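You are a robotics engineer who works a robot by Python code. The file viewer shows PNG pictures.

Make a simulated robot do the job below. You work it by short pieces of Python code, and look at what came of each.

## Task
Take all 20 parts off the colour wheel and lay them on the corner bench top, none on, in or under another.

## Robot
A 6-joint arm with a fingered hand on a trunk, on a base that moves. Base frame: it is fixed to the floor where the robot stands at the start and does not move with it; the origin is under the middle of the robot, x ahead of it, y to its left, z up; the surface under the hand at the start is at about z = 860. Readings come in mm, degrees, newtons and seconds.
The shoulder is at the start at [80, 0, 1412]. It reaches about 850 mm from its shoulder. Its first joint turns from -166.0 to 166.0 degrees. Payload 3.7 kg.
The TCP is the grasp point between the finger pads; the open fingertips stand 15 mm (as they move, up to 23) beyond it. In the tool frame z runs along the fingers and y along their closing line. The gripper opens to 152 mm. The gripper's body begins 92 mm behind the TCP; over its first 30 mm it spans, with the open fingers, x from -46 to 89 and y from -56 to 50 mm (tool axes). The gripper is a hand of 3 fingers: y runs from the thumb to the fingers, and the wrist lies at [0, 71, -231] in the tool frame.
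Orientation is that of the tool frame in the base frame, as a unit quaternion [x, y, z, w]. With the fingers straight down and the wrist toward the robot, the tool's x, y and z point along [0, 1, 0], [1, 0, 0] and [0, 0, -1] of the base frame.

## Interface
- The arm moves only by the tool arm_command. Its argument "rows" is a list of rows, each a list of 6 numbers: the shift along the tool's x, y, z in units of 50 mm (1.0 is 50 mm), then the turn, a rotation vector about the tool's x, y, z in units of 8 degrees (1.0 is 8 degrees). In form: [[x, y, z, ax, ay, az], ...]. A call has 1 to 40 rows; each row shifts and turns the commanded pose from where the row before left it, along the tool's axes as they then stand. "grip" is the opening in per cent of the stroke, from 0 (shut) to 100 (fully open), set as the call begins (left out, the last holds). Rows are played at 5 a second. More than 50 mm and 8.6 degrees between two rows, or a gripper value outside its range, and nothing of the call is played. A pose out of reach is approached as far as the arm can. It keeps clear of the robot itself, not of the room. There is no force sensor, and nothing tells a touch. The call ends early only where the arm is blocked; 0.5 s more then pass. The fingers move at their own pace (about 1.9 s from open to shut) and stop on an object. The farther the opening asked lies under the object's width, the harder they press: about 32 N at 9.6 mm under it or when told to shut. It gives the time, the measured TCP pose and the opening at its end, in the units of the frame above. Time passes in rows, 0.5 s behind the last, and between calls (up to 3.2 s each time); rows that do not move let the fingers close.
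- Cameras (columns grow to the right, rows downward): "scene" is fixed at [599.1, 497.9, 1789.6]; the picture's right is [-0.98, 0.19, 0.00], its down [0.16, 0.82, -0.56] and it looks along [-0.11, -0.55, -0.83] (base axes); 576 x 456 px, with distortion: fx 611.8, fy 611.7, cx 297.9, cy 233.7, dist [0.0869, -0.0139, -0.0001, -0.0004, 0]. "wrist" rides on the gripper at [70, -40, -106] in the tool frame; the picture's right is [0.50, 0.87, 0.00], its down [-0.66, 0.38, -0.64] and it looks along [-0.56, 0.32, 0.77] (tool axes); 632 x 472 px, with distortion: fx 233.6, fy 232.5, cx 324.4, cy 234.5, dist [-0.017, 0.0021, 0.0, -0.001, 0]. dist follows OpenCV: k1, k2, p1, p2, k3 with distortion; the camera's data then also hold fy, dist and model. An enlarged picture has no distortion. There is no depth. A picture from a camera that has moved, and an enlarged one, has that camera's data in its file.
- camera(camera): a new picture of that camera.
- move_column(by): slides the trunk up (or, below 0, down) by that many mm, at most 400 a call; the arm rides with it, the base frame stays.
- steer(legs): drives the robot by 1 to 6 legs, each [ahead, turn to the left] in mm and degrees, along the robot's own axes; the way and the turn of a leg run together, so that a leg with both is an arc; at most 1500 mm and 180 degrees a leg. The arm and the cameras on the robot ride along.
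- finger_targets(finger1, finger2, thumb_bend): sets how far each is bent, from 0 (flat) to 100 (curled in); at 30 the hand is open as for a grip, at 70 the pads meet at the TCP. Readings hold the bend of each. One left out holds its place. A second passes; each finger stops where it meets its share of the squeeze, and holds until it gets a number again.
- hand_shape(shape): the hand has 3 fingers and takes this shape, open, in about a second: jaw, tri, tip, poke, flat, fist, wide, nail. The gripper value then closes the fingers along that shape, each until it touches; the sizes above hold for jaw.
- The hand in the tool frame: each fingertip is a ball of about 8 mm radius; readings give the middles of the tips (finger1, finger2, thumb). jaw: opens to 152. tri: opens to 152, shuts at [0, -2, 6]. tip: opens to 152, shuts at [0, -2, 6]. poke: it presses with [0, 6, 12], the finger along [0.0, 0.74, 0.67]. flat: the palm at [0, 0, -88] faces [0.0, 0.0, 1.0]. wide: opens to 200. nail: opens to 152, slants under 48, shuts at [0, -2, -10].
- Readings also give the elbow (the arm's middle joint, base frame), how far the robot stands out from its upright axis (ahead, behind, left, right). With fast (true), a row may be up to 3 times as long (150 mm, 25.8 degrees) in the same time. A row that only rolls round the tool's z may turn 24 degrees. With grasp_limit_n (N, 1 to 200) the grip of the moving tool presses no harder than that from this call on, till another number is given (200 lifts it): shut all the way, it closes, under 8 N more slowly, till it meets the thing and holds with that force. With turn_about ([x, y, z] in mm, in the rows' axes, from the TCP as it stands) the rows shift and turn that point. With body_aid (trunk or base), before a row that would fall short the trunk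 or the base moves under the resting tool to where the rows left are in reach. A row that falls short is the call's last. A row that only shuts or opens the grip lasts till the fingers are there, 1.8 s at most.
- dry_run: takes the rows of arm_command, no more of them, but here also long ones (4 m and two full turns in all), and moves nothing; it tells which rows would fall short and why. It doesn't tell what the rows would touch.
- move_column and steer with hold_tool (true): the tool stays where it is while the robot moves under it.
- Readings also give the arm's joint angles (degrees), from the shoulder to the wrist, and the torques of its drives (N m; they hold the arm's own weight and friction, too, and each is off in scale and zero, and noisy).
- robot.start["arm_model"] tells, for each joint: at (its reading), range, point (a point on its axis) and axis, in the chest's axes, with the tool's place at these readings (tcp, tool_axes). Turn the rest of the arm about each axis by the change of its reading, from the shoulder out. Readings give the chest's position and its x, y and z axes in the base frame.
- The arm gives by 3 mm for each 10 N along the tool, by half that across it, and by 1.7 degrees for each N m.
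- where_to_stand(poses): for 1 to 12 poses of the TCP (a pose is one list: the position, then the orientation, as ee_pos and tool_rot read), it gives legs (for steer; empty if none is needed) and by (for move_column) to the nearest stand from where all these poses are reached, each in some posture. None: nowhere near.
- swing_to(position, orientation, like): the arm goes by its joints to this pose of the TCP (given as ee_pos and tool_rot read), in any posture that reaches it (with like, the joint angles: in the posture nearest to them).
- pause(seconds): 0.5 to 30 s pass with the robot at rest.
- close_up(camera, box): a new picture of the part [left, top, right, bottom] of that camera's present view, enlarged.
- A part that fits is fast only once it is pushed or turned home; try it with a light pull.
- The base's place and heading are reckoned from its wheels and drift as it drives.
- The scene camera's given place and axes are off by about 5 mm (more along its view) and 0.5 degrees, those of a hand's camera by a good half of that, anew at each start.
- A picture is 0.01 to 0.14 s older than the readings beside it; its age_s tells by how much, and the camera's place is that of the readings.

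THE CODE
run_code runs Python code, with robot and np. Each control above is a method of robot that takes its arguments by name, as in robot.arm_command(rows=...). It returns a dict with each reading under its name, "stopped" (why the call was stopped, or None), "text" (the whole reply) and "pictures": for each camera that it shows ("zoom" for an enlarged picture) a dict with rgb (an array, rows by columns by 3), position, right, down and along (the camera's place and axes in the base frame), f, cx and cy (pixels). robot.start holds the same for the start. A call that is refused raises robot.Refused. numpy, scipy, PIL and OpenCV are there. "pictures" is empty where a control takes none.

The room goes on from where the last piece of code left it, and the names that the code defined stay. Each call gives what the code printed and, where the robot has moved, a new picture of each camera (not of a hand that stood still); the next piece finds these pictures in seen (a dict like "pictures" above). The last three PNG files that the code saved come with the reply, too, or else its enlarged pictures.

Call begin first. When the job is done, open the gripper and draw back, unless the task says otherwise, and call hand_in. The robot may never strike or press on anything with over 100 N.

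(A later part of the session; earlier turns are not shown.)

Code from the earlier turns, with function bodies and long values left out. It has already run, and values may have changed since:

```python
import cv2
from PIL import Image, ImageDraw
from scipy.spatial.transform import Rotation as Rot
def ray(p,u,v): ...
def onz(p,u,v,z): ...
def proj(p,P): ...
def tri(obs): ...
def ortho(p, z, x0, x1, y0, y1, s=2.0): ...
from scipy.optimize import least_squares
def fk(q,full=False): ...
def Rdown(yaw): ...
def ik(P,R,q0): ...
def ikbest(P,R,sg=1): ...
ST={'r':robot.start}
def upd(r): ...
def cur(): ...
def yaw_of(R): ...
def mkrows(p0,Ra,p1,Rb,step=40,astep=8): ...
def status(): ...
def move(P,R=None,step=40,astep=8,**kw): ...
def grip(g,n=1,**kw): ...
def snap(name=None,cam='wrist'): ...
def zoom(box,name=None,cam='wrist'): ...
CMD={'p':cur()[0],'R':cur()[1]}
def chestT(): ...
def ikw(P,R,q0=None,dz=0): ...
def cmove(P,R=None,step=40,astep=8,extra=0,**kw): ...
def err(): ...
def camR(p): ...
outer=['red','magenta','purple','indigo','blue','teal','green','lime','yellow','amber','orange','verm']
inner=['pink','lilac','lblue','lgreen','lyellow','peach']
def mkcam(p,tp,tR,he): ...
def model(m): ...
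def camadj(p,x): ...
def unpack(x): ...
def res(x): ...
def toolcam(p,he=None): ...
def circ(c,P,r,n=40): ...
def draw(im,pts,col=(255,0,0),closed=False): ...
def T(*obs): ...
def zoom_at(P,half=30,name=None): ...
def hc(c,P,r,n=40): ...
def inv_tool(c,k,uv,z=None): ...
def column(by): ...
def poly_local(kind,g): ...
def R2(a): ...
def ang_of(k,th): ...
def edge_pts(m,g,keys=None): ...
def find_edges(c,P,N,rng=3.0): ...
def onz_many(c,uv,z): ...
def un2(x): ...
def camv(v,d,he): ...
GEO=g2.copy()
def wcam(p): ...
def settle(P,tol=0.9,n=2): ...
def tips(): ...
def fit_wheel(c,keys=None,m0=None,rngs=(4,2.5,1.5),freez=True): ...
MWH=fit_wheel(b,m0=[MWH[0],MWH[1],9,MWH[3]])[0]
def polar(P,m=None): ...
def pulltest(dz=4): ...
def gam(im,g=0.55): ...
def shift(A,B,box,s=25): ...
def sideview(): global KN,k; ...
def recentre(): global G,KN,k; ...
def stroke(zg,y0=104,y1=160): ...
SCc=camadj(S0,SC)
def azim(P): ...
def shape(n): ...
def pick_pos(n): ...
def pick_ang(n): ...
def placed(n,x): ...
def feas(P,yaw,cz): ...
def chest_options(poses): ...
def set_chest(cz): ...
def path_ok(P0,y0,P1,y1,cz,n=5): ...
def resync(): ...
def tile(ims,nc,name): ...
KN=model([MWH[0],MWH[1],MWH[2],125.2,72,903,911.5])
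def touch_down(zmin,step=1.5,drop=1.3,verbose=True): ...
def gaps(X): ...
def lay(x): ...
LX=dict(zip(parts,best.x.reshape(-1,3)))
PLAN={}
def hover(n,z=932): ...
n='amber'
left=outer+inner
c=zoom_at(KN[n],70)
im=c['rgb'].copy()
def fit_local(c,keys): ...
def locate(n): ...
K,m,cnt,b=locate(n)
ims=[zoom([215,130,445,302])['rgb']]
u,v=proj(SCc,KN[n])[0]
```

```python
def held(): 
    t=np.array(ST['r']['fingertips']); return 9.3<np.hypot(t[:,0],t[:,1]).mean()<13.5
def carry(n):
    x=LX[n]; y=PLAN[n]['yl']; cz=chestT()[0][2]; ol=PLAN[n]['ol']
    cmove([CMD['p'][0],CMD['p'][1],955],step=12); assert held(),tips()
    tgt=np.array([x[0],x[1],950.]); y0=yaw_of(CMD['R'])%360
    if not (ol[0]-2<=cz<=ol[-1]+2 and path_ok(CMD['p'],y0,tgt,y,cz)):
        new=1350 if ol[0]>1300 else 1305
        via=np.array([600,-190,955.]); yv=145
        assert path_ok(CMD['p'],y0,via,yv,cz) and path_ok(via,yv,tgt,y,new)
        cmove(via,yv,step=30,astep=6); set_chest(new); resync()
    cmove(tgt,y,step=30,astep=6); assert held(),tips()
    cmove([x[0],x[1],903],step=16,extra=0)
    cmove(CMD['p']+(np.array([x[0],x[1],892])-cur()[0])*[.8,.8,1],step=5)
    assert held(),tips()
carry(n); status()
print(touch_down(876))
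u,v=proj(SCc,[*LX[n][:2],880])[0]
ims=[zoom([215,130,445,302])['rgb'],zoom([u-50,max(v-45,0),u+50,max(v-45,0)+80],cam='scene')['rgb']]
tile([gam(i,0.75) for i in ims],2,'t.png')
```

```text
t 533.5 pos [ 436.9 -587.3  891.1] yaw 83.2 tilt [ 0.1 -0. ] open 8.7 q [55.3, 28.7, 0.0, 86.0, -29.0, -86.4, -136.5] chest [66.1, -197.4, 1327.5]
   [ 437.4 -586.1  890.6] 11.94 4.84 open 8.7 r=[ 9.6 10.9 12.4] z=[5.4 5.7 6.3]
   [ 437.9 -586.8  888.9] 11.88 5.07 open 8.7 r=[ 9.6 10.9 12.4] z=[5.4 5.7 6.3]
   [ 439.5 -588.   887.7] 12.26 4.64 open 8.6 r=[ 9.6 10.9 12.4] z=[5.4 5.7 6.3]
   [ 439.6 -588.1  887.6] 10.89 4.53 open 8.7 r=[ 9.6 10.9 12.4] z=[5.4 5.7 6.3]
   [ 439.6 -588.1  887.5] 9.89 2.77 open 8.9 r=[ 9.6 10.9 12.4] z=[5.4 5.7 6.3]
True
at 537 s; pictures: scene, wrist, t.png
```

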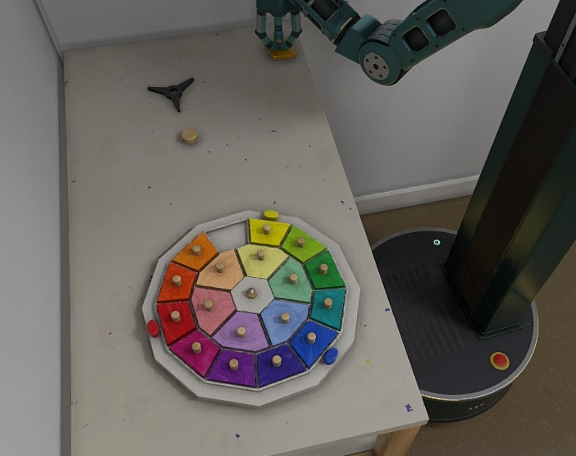

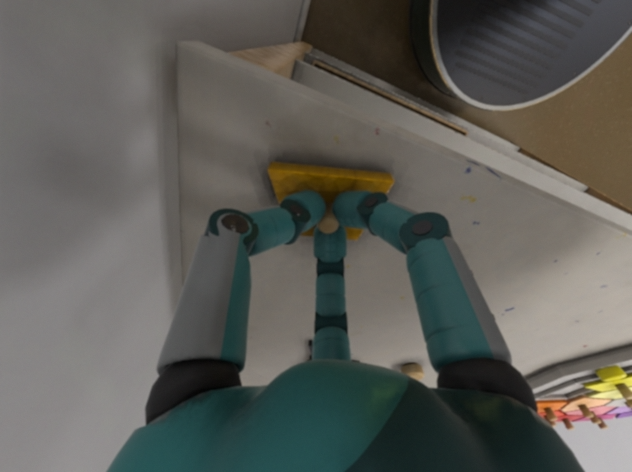

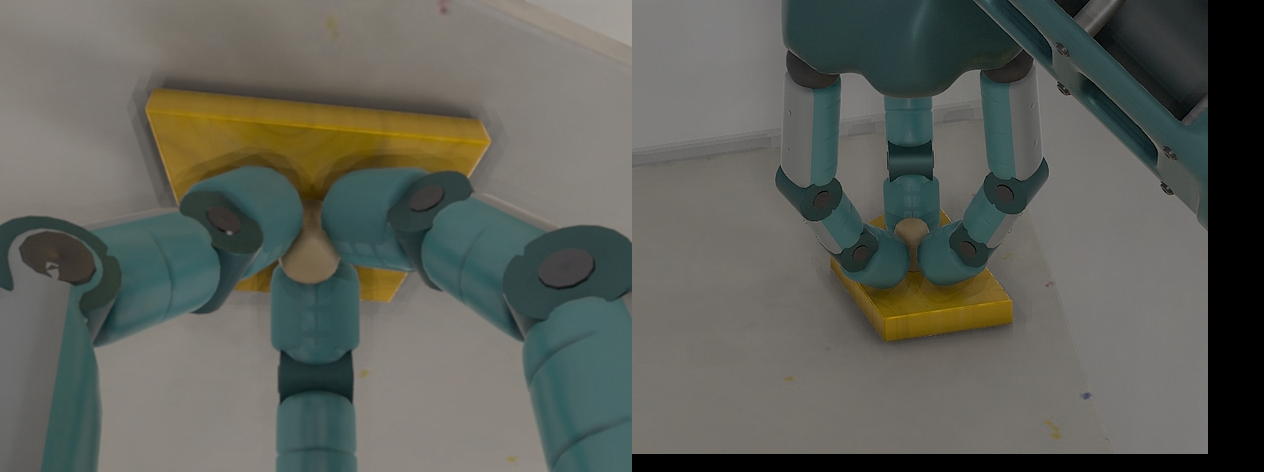

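```python
def release():
    cmove(CMD['p']+[0,0,3]); grip(20,2); s=tips()
    cmove(CMD['p']+[0,0,24],step=6); im=zoom([215,130,445,302])['rgb']
    cmove([CMD['p'][0],CMD['p'][1],955],step=25); resync(); return im,s
def pick(n):
    cz=chestT()[0][2]; op=PLAN[n]['op']; pp=KN[n]
    if not (op[0]-2<=cz<=op[-1]+2 and path_ok(CMD['p'],yaw_of(CMD['R'])%360,[pp[0],pp[1],955],PLAN[n]['yp'],cz)):
        cmove([600,-190,955],145); set_chest(1335); resync()
    hover(n); K,m,cnt,b=locate(n)
    assert np.abs(K-KN[n]).max()<5,(K,KN[n])
    T_=np.array([K[0],K[1],m[3]+20.2])
    cmove(CMD['p']+T_+[0,0,4]-cur()[0],step=8)
    cmove(CMD['p']+(T_-cur()[0])*[.6,.6,.85],step=3)
    e=cur()[0]-T_; t0=ST['r']['joint torques'][1]
    grip(0,3,grasp_limit_n=10); s=tips()
    cmove(CMD['p']+[0,0,7],step=2); t1=ST['r']['joint torques'][1]
    print(n,'fit',K-KN[n],cnt,'err',e,s,'j2',t0,t1)
    assert held() and t1-t0<3.5,'check'
    cmove(CMD['p']+[0,0,12],step=4); assert held()
    left.remove(n); return zoom([215,130,445,302])['rgb']
def do(n):
    a=pick(n); carry(n); ok=touch_down(880,verbose=False); p=cur()[0]
    print('   down',ok,p,tips()); assert ok
    b,s=release(); return [a,b]
left.remove('amber'); im0,s=release(); print(s)
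ims=[im0]+do('orange')
tile([gam(i,0.75) for i in ims],2,'t.png')
```

```text
open 31.9 r=[13.2 12.9 17.7] z=[1.5 1.  1.6]
orange fit [-0.06 -1.62 -0.06] 95 err [ 1.23 -0.9   0.36] open 7.8 r=[13.  12.  11.5] z=[5.5 6.  6.3] j2 13.39 13.81
   down True [ 436.7 -412.1  887.8] open 8.0 r=[13.7  9.4 11.5] z=[6.2 6.3 6.3]
at 565 s; pictures: scene, wrist, t.png
```

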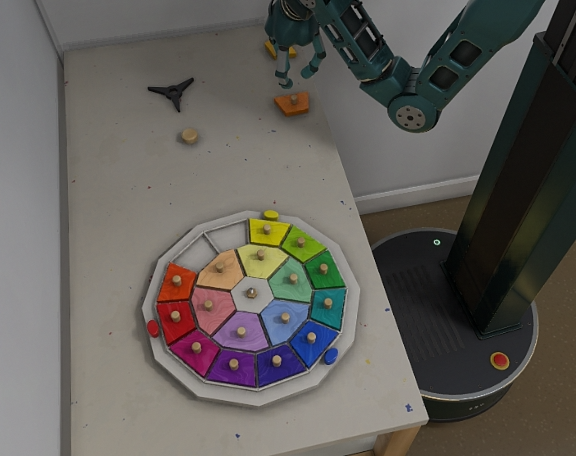

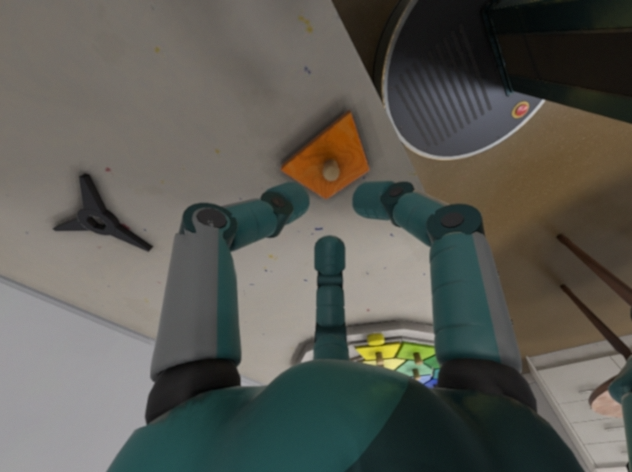

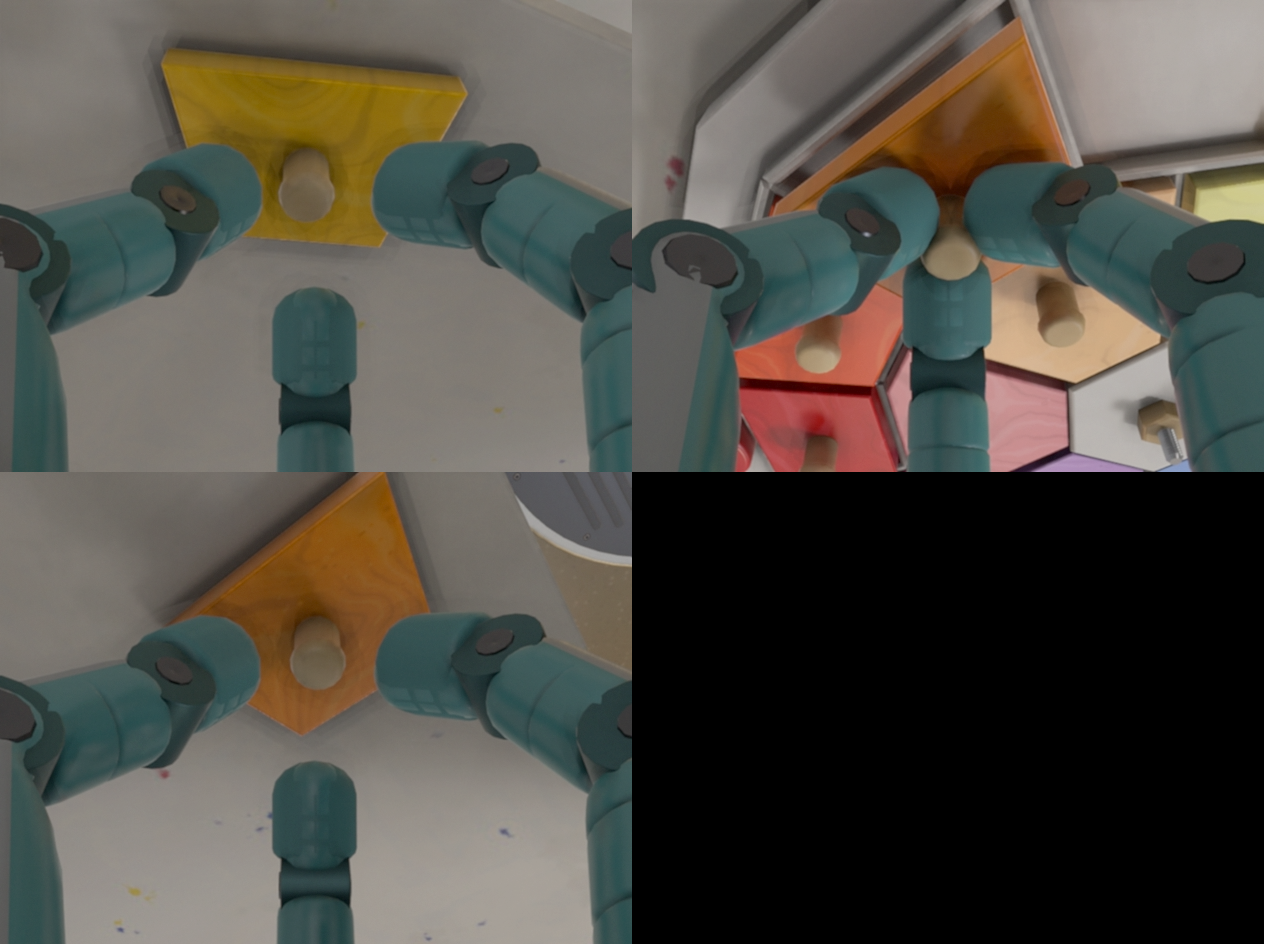

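```python
def release():
    cmove(CMD['p']+[0,0,4.2]); grip(19,2); s=tips()
    cmove(CMD['p']+[0,0,24],step=5); im=zoom([215,130,445,302])['rgb']
    cmove([CMD['p'][0],CMD['p'][1],955],step=25); resync(); return im,s
def batch(ns):
    ims=[]
    try:
        for n in ns: ims+=do(n)
    finally:
        if ims: tile([cv2.resize(gam(i,0.75),None,fx=0.6,fy=0.6,interpolation=cv2.INTER_AREA) for i in ims],4,'t.png')
        print(err())
batch(['yellow','verm','lime','peach'])
```

```text
yellow fit [-0.92 -0.48 -0.49] 114 err [0.52 0.76 0.29] open 8.8 r=[13.  10.4 12.8] z=[5.7 6.  5.8] j2 8.75 9.38
   down True [ 696.6 -290.3  886.8] open 8.3 r=[13.  10.4 11.3] z=[5.7 5.8 6.2]
verm fit [ 0.14 -1.71  0.44] 103 err [-0.72  1.1   1.26] open 8.8 r=[12.1 11.8 10.7] z=[5.6 5.9 6.2] j2 15.56 15.31
   down True [ 515.3 -375.9  887.8] open 9.8 r=[12.1 12.9  9.6] z=[5.6 4.6 5.7]
lime fit [-0.98 -1.84  0.71] 121 err [-0.25  2.47  0.19] open 10.5 r=[11.3 10.5 15.2] z=[6.1 4.9 6. ] j2 7.58 7.26
   down True [ 670.7 -201.2  887.9] open 11.1 r=[10.2 10.6 14.5] z=[5.6 4.8 5.1]
peach fit [ 0.08 -0.78 -1.13] 125 err [ 0.91 -0.43  1.93] open 9.4 r=[11.  12.3 13.5] z=[5.9 5.6 6.7] j2 12.26 12.94
   down True [ 720.9 -401.8  888.2] open 9.6 r=[11.  12.7 12.2] z=[5.9 5.3 6.1]
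(array([0., 0., 0.]), array([ 0.05, -0.22, -0.26]))
at 659 s; pictures: scene, wrist, t.png
```

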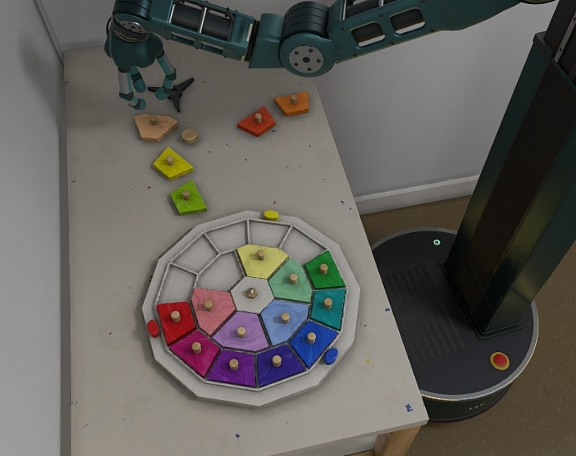

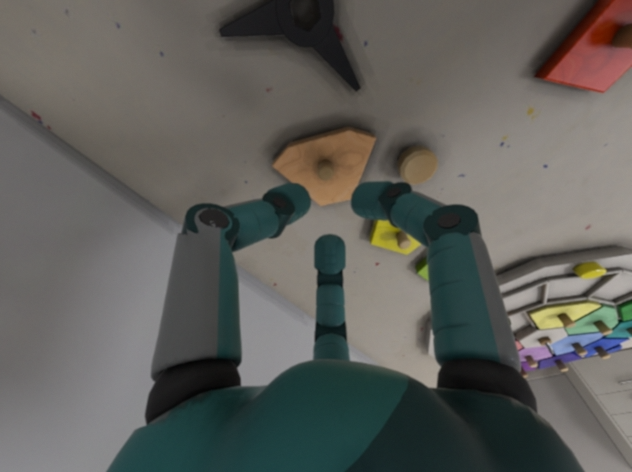

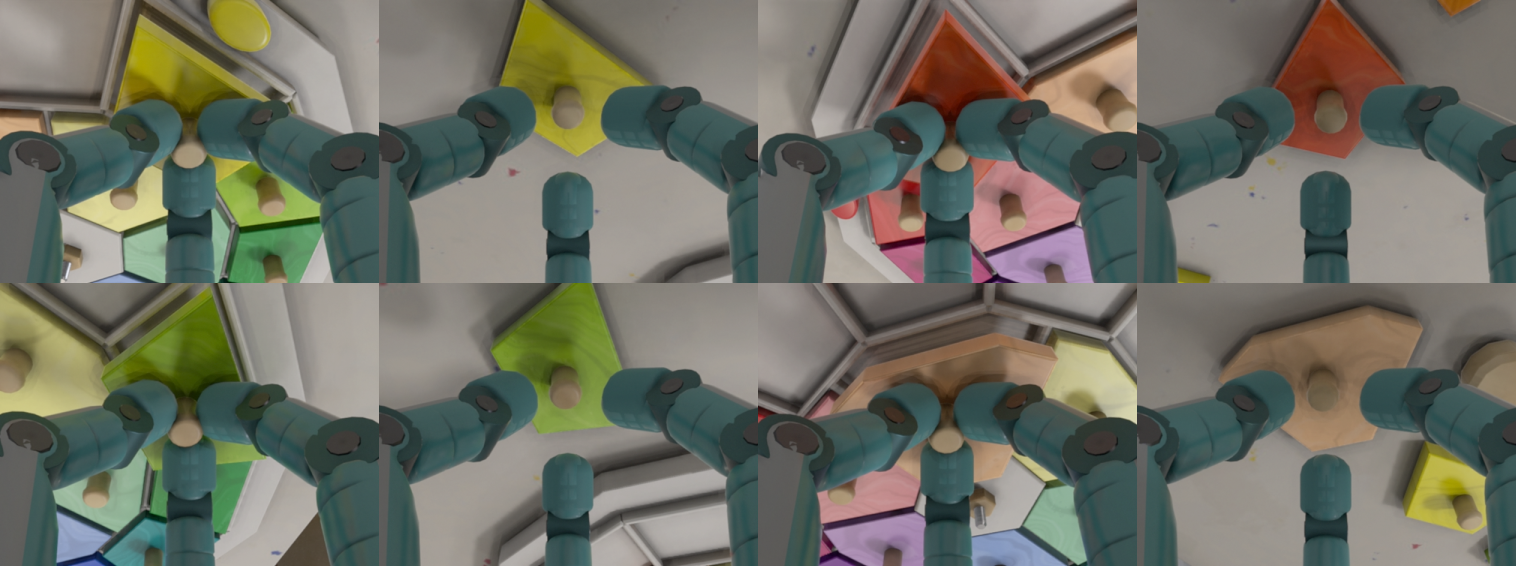

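```python
MWH[:2]+=[-0.3,-1.0]; KN=model([MWH[0],MWH[1],MWH[2],125.2,72,903,911.5])
batch(['lyellow','red','green','pink'])
```

```text
lyellow fit [0.6  0.43 0.04] 114 err [-0.21 -1.48  0.56] open 10.6 r=[11.3 12.6 12.1] z=[5.7 6.2 6. ] j2 9.86 11.24
   down True [ 757.  -133.4  887. ] open 10.9 r=[11.4 11.3 12.2] z=[5.3 5.2 5.3]
red fit [ 0.9  -0.79  0.81] 121 err [ 0.18  0.38 -0.51] open 11.7 r=[13.  10.7 13.8] z=[5.2 5.6 4.2] j2 16.47 16.01
   down True [ 444.  -176.1  887.4] open 11.9 r=[11.5 10.1 12.9] z=[5.1 4.6 5. ]
green fit [0.1  0.41 0.03] 71 err [ 0.03 -0.6   0.77] open 10.6 r=[12.6 10.4 12.4] z=[5.7 5.5 5.4] j2 7.3 8.2
   down True [ 443.9 -494.5  888. ] open 12.8 r=[11.7 10.3 12.4] z=[5.4 5.3 5.4]
pink fit [ 0.28 -0.84  0.28] 86 err [-1.78 -0.32 -0.28] open 10.5 r=[12.  11.5 12.3] z=[5.2 5.2 6.3] j2 13.58 14.44
   down True [ 609.3 -586.3  887.4] open 10.3 r=[12.  11.7 11.8] z=[5.2 5.  5.1]
(array([0., 0., 0.]), array([-0.44, -0.18, -0.36]))
at 755 s; pictures: scene, wrist, t.png
```

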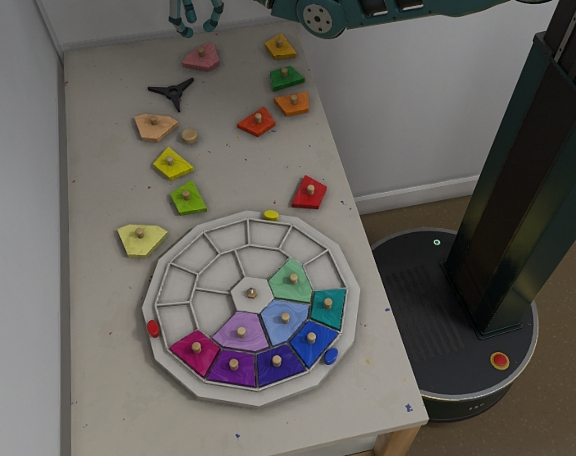

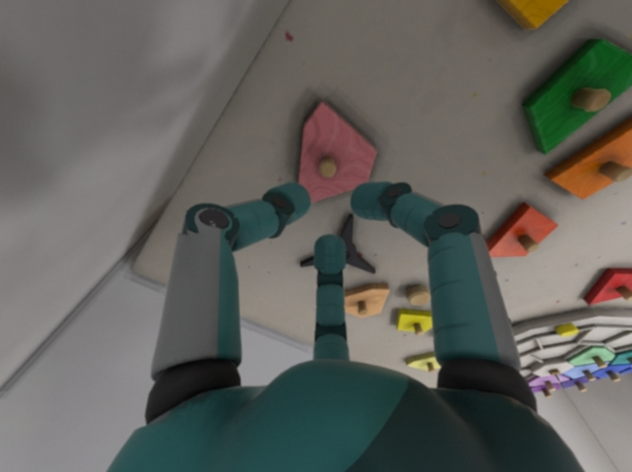

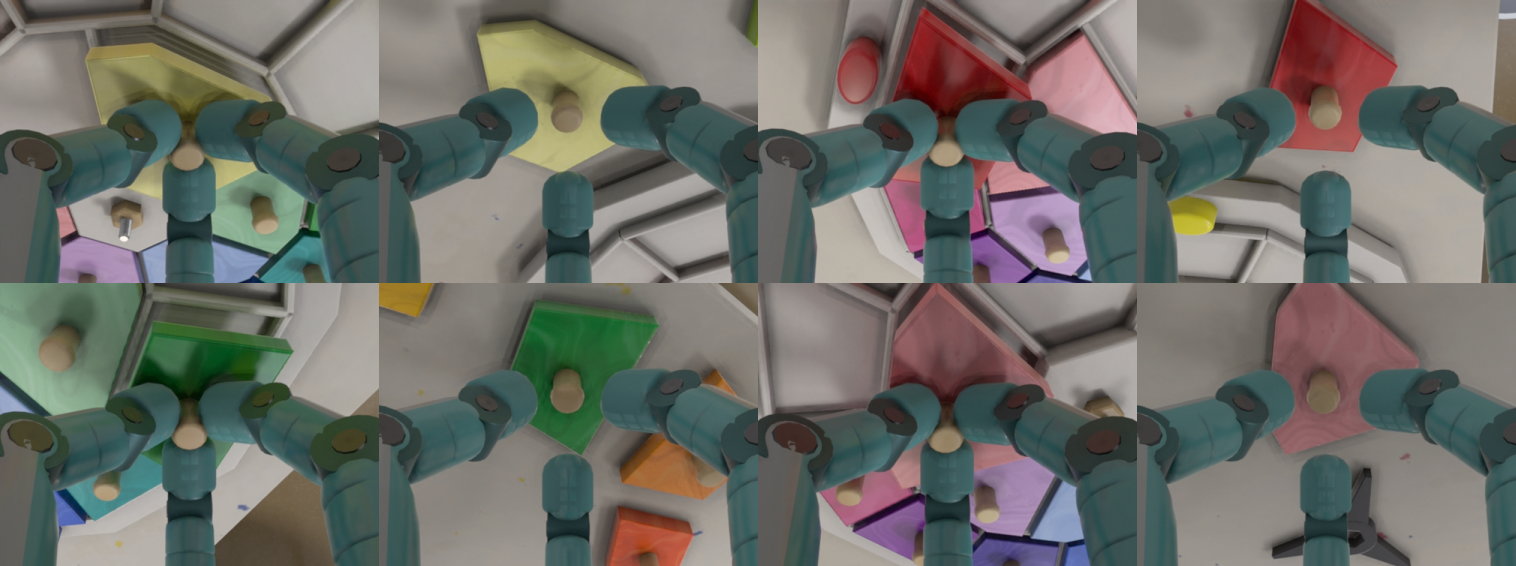

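```python
batch(['lgreen','magenta','teal','lilac'])
```

```text
lgreen fit [0.85 0.51 0.24] 91 err [-0.05 -1.15  0.66] open 12.0 r=[13.1 10.6 13.9] z=[4.8 4.5 6. ] j2 9.09 9.73
   down True [ 504.3 -236.6  886.4] open 11.5 r=[11.8 10.6 12.3] z=[5.2 4.5 5.2]
magenta fit [-0.06 -0.8  -0.88] 74 err [-0.31  1.57  0.98] open 9.0 r=[10.4  9.9 14. ] z=[5.5 6.2 6.4] j2 14.98 16.1
   down True [ 756.4 -223.7  887.5] open 8.5 r=[10.4  9.9 14. ] z=[5.5 6.2 6.4]
teal fit [ 0.73 -0.88 -1.46] 62 err [ 0.35 -0.02  0.86] open 7.4 r=[12.6 11.8 11.2] z=[6.1 6.1 5.7] j2 8.51 9.59
   down True [ 432.4 -317.7  886.1] open 6.7 r=[11.6 12.4 10.1] z=[5.8 6.2 5.8]
lilac fit [0.33 0.1  0.1 ] 80 err [-0.43  0.36  0.7 ] open 8.2 r=[12.6  9.6 12.4] z=[7.3 6.1 5.8] j2 13.48 13.46
   down True [ 604.8 -419.1  886.6] open 8.6 r=[11.9 11.4 11.2] z=[5.7 5.5 6. ]
(array([0., 0., 0.]), array([-0.16, -0.28, -0.7 ]))
at 857 s; pictures: scene, wrist, t.png
```

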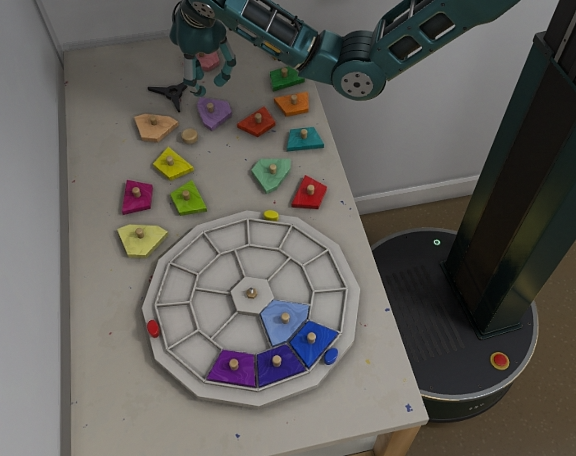

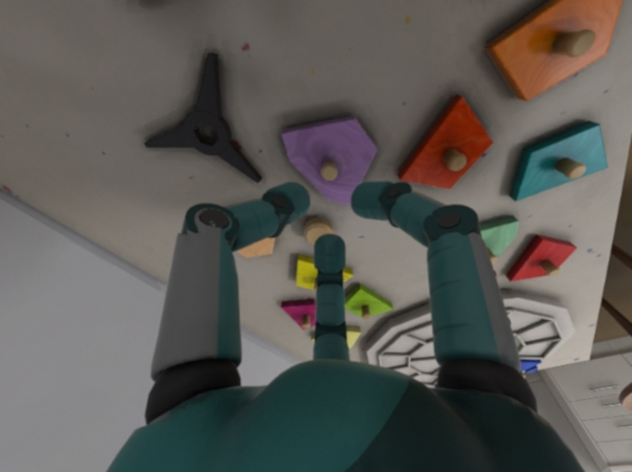

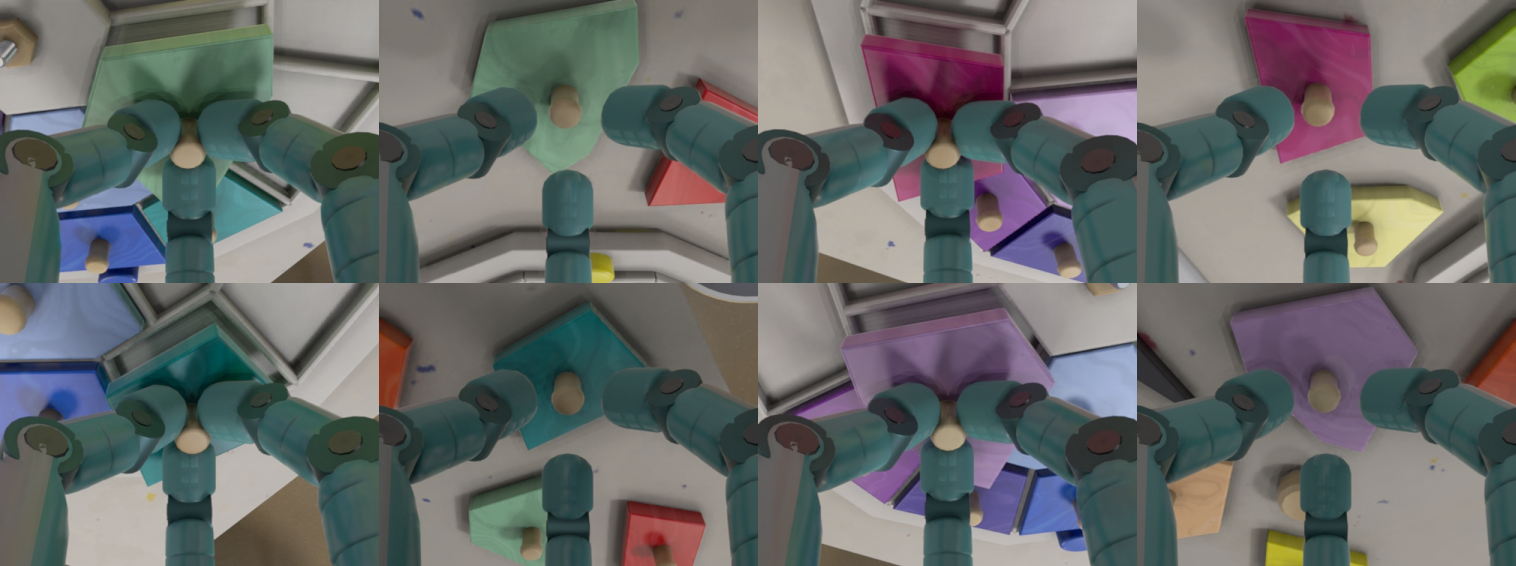

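```python
batch(['lblue','purple','blue','indigo'])
```

```text
lblue fit [-0.48  0.55  0.17] 50 err [ 0.4  -1.44  0.03] open 8.8 r=[11.9 12.5 11.9] z=[5.5 6.1 6.7] j2 10.55 12.22
   down True [ 584.7 -306.8  887.2] open 10.3 r=[11.7 11.5 11. ] z=[4.2 4.6 4.9]
purple fit [-0.03 -0.66 -0.34] 29 err [1.24 0.47 0.34] open 7.3 r=[13.1 12.6 10.8] z=[5.9 5.9 6.1] j2 15.46 15.5
   down True [ 593.5 -220.3  888.2] open 7.1 r=[13.1 11.9 10.3] z=[5.9 6.4 5.5]
blue fit [-0.4   0.24 -0.28] 24 err [ 0.53 -0.21  0.48] open 8.6 r=[11.2 11.7 13.7] z=[6.4 6.1 6.1] j2 10.39 11.09
   down True [ 538.9 -484.7  887.8] open 8.6 r=[11.2 11.  13.7] z=[6.4 5.7 6.1]
indigo fit [0.33 0.91 0.08] 8 err [-1.92 -0.53 -1.28] open 9.5 r=[13.8 10.6 11.7] z=[4.8 4.2 5.2] j2 13.23 13.4
   down True [ 522.5 -586.1  887.3] open 9.4 r=[13.7 10.9 11.7] z=[4.7 5.2 5.2]
(array([0., 0., 0.]), array([-0.11, -0.  , -0.34]))
at 956 s; pictures: scene, wrist, t.png
```

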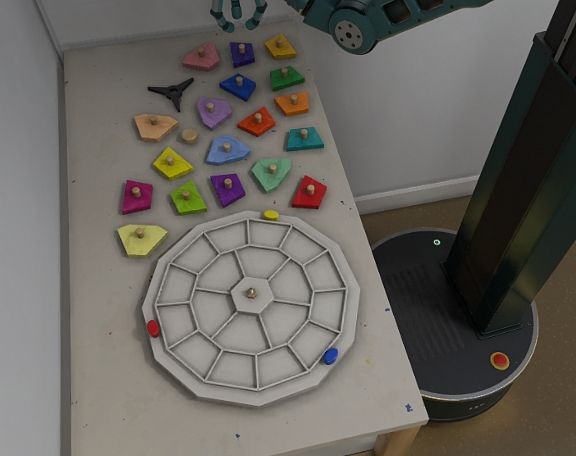

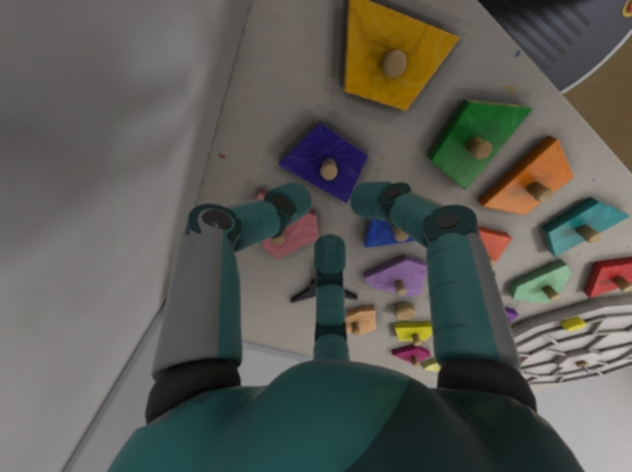

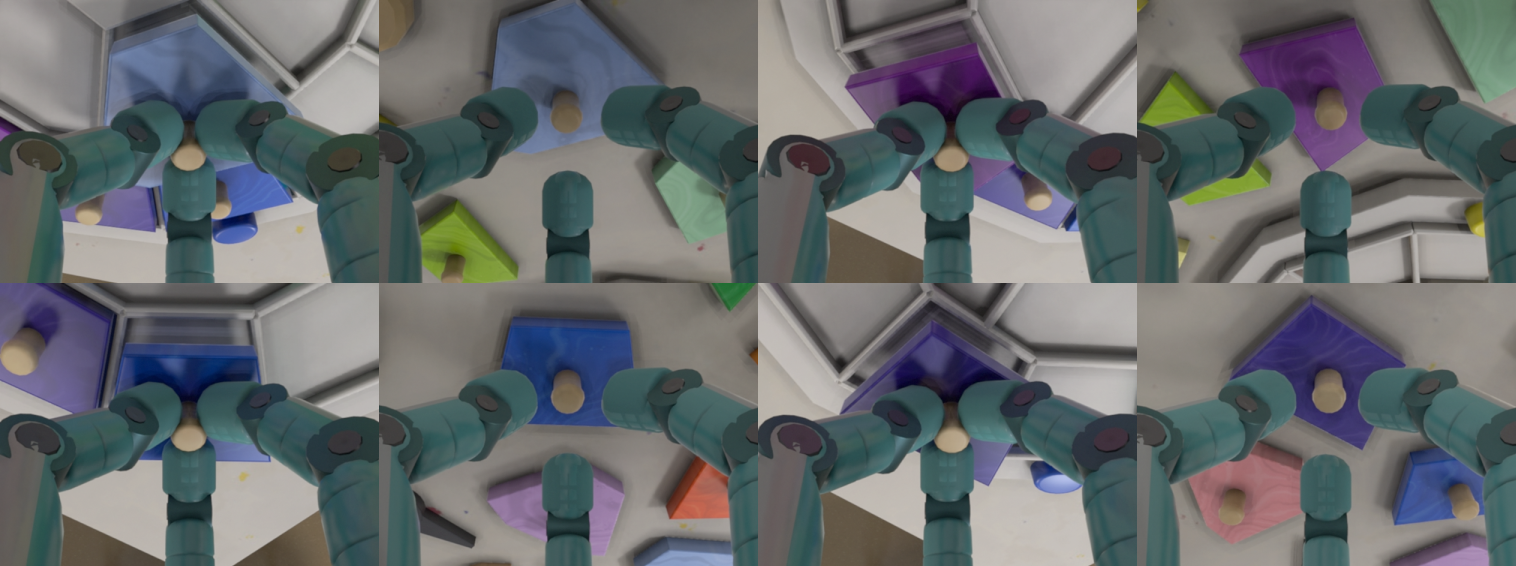

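```python
cmove([540,-400,975],120); column(110); status()
cmove([540,-400,CMD['p'][2]],122,grip=100,extra=8)
w1=zoom([110,0,530,314])
print(feas([440,-200,CMD['p'][2]],150,chestT()[0][2]))
cmove([470,-200,CMD['p'][2]],150,extra=2); status(); print(tips())
s1=zoom([100,20,350,270],cam='scene'); s2=zoom([130,195,380,420],cam='scene')
tile([gam(w1['rgb'],0.8),gam(s2['rgb'],0.8)],2,'t.png')
Image.fromarray(gam(s1['rgb'],0.8)).resize((s1['rgb'].shape[1]*2,s1['rgb'].shape[0]*2),Image.LANCZOS).save('u.png')
```

```text
t 959.3 pos [ 543.1 -401.  1083.3] yaw 119.5 tilt [-0.1 -0.1] open 27.6 q [30.3, 25.4, 0.0, 107.3, -23.5, -98.3, -153.1] chest [65.5, -197.4, 1456.0]
False
t 963.3 pos [ 474.  -198.6 1083.7] yaw 149.7 tilt [ 0.1 -0.2] open 151.1 q [2.7, 8.6, 0.0, 135.0, -23.1, -107.6, -159.0] chest [65.1, -197.3, 1456.0]
open 151.1 r=[85.1 83.3 84.1] z=[5.8 5.9 5.5]
at 963 s; pictures: scene, wrist, t.png, u.png
```

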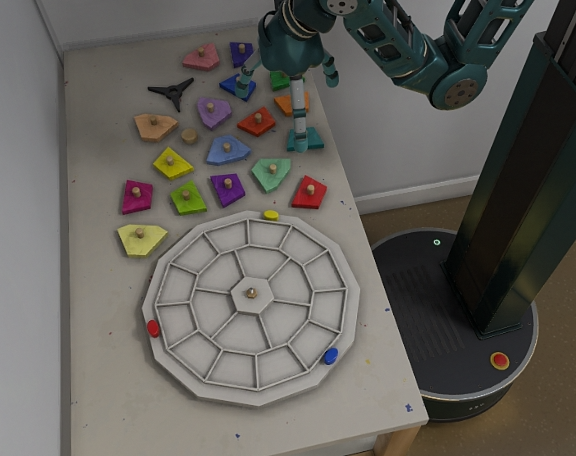

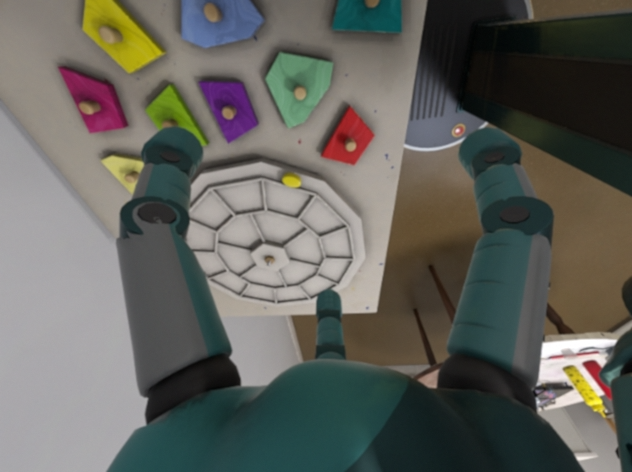

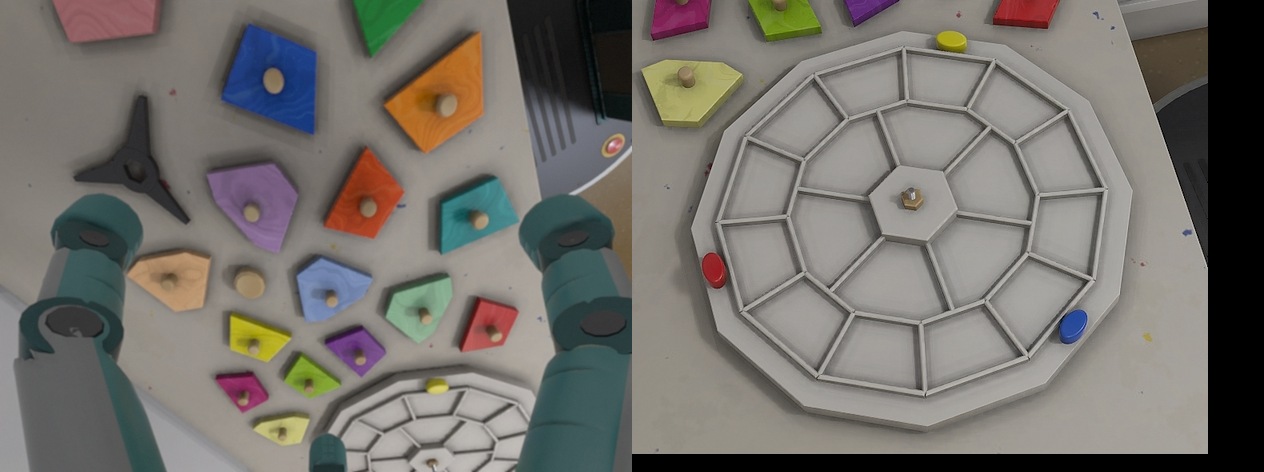

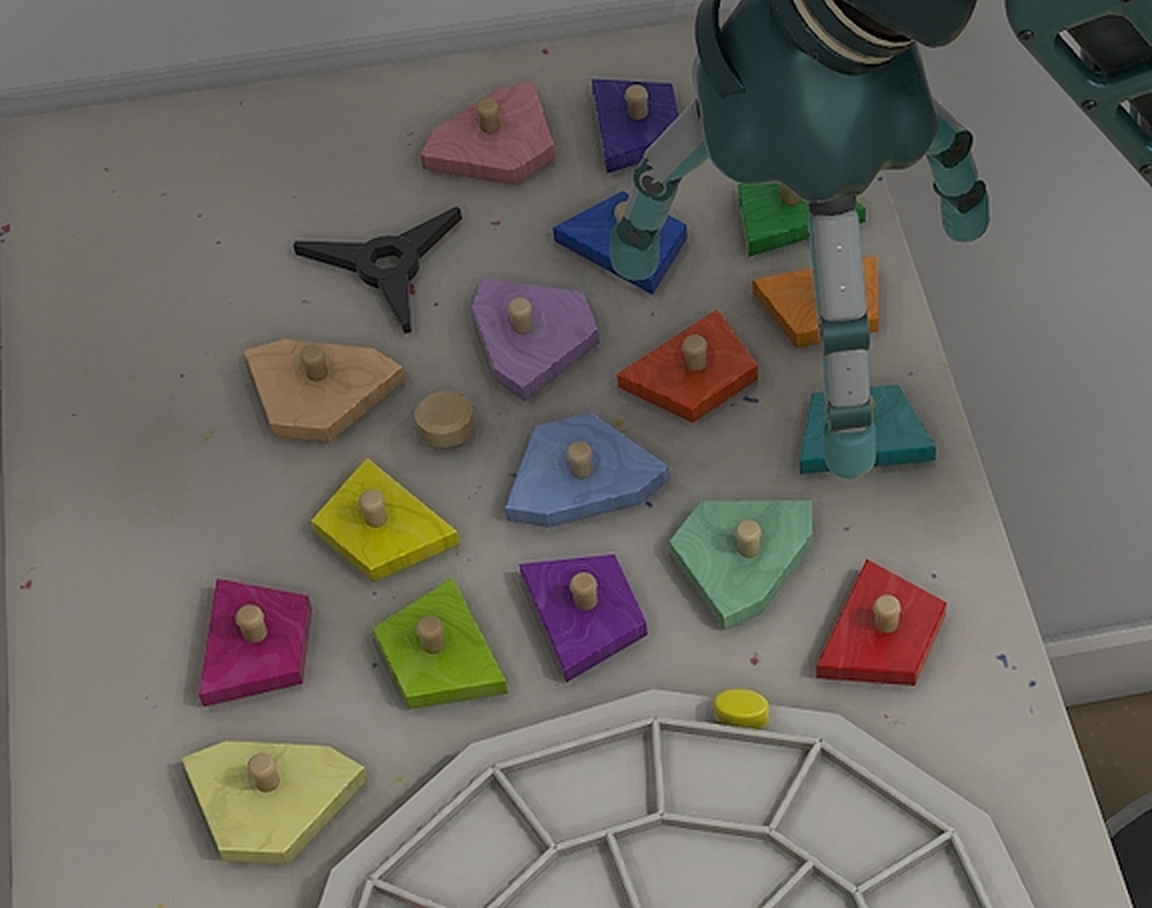

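Request:
hand_in()

```text
Handed in.
```

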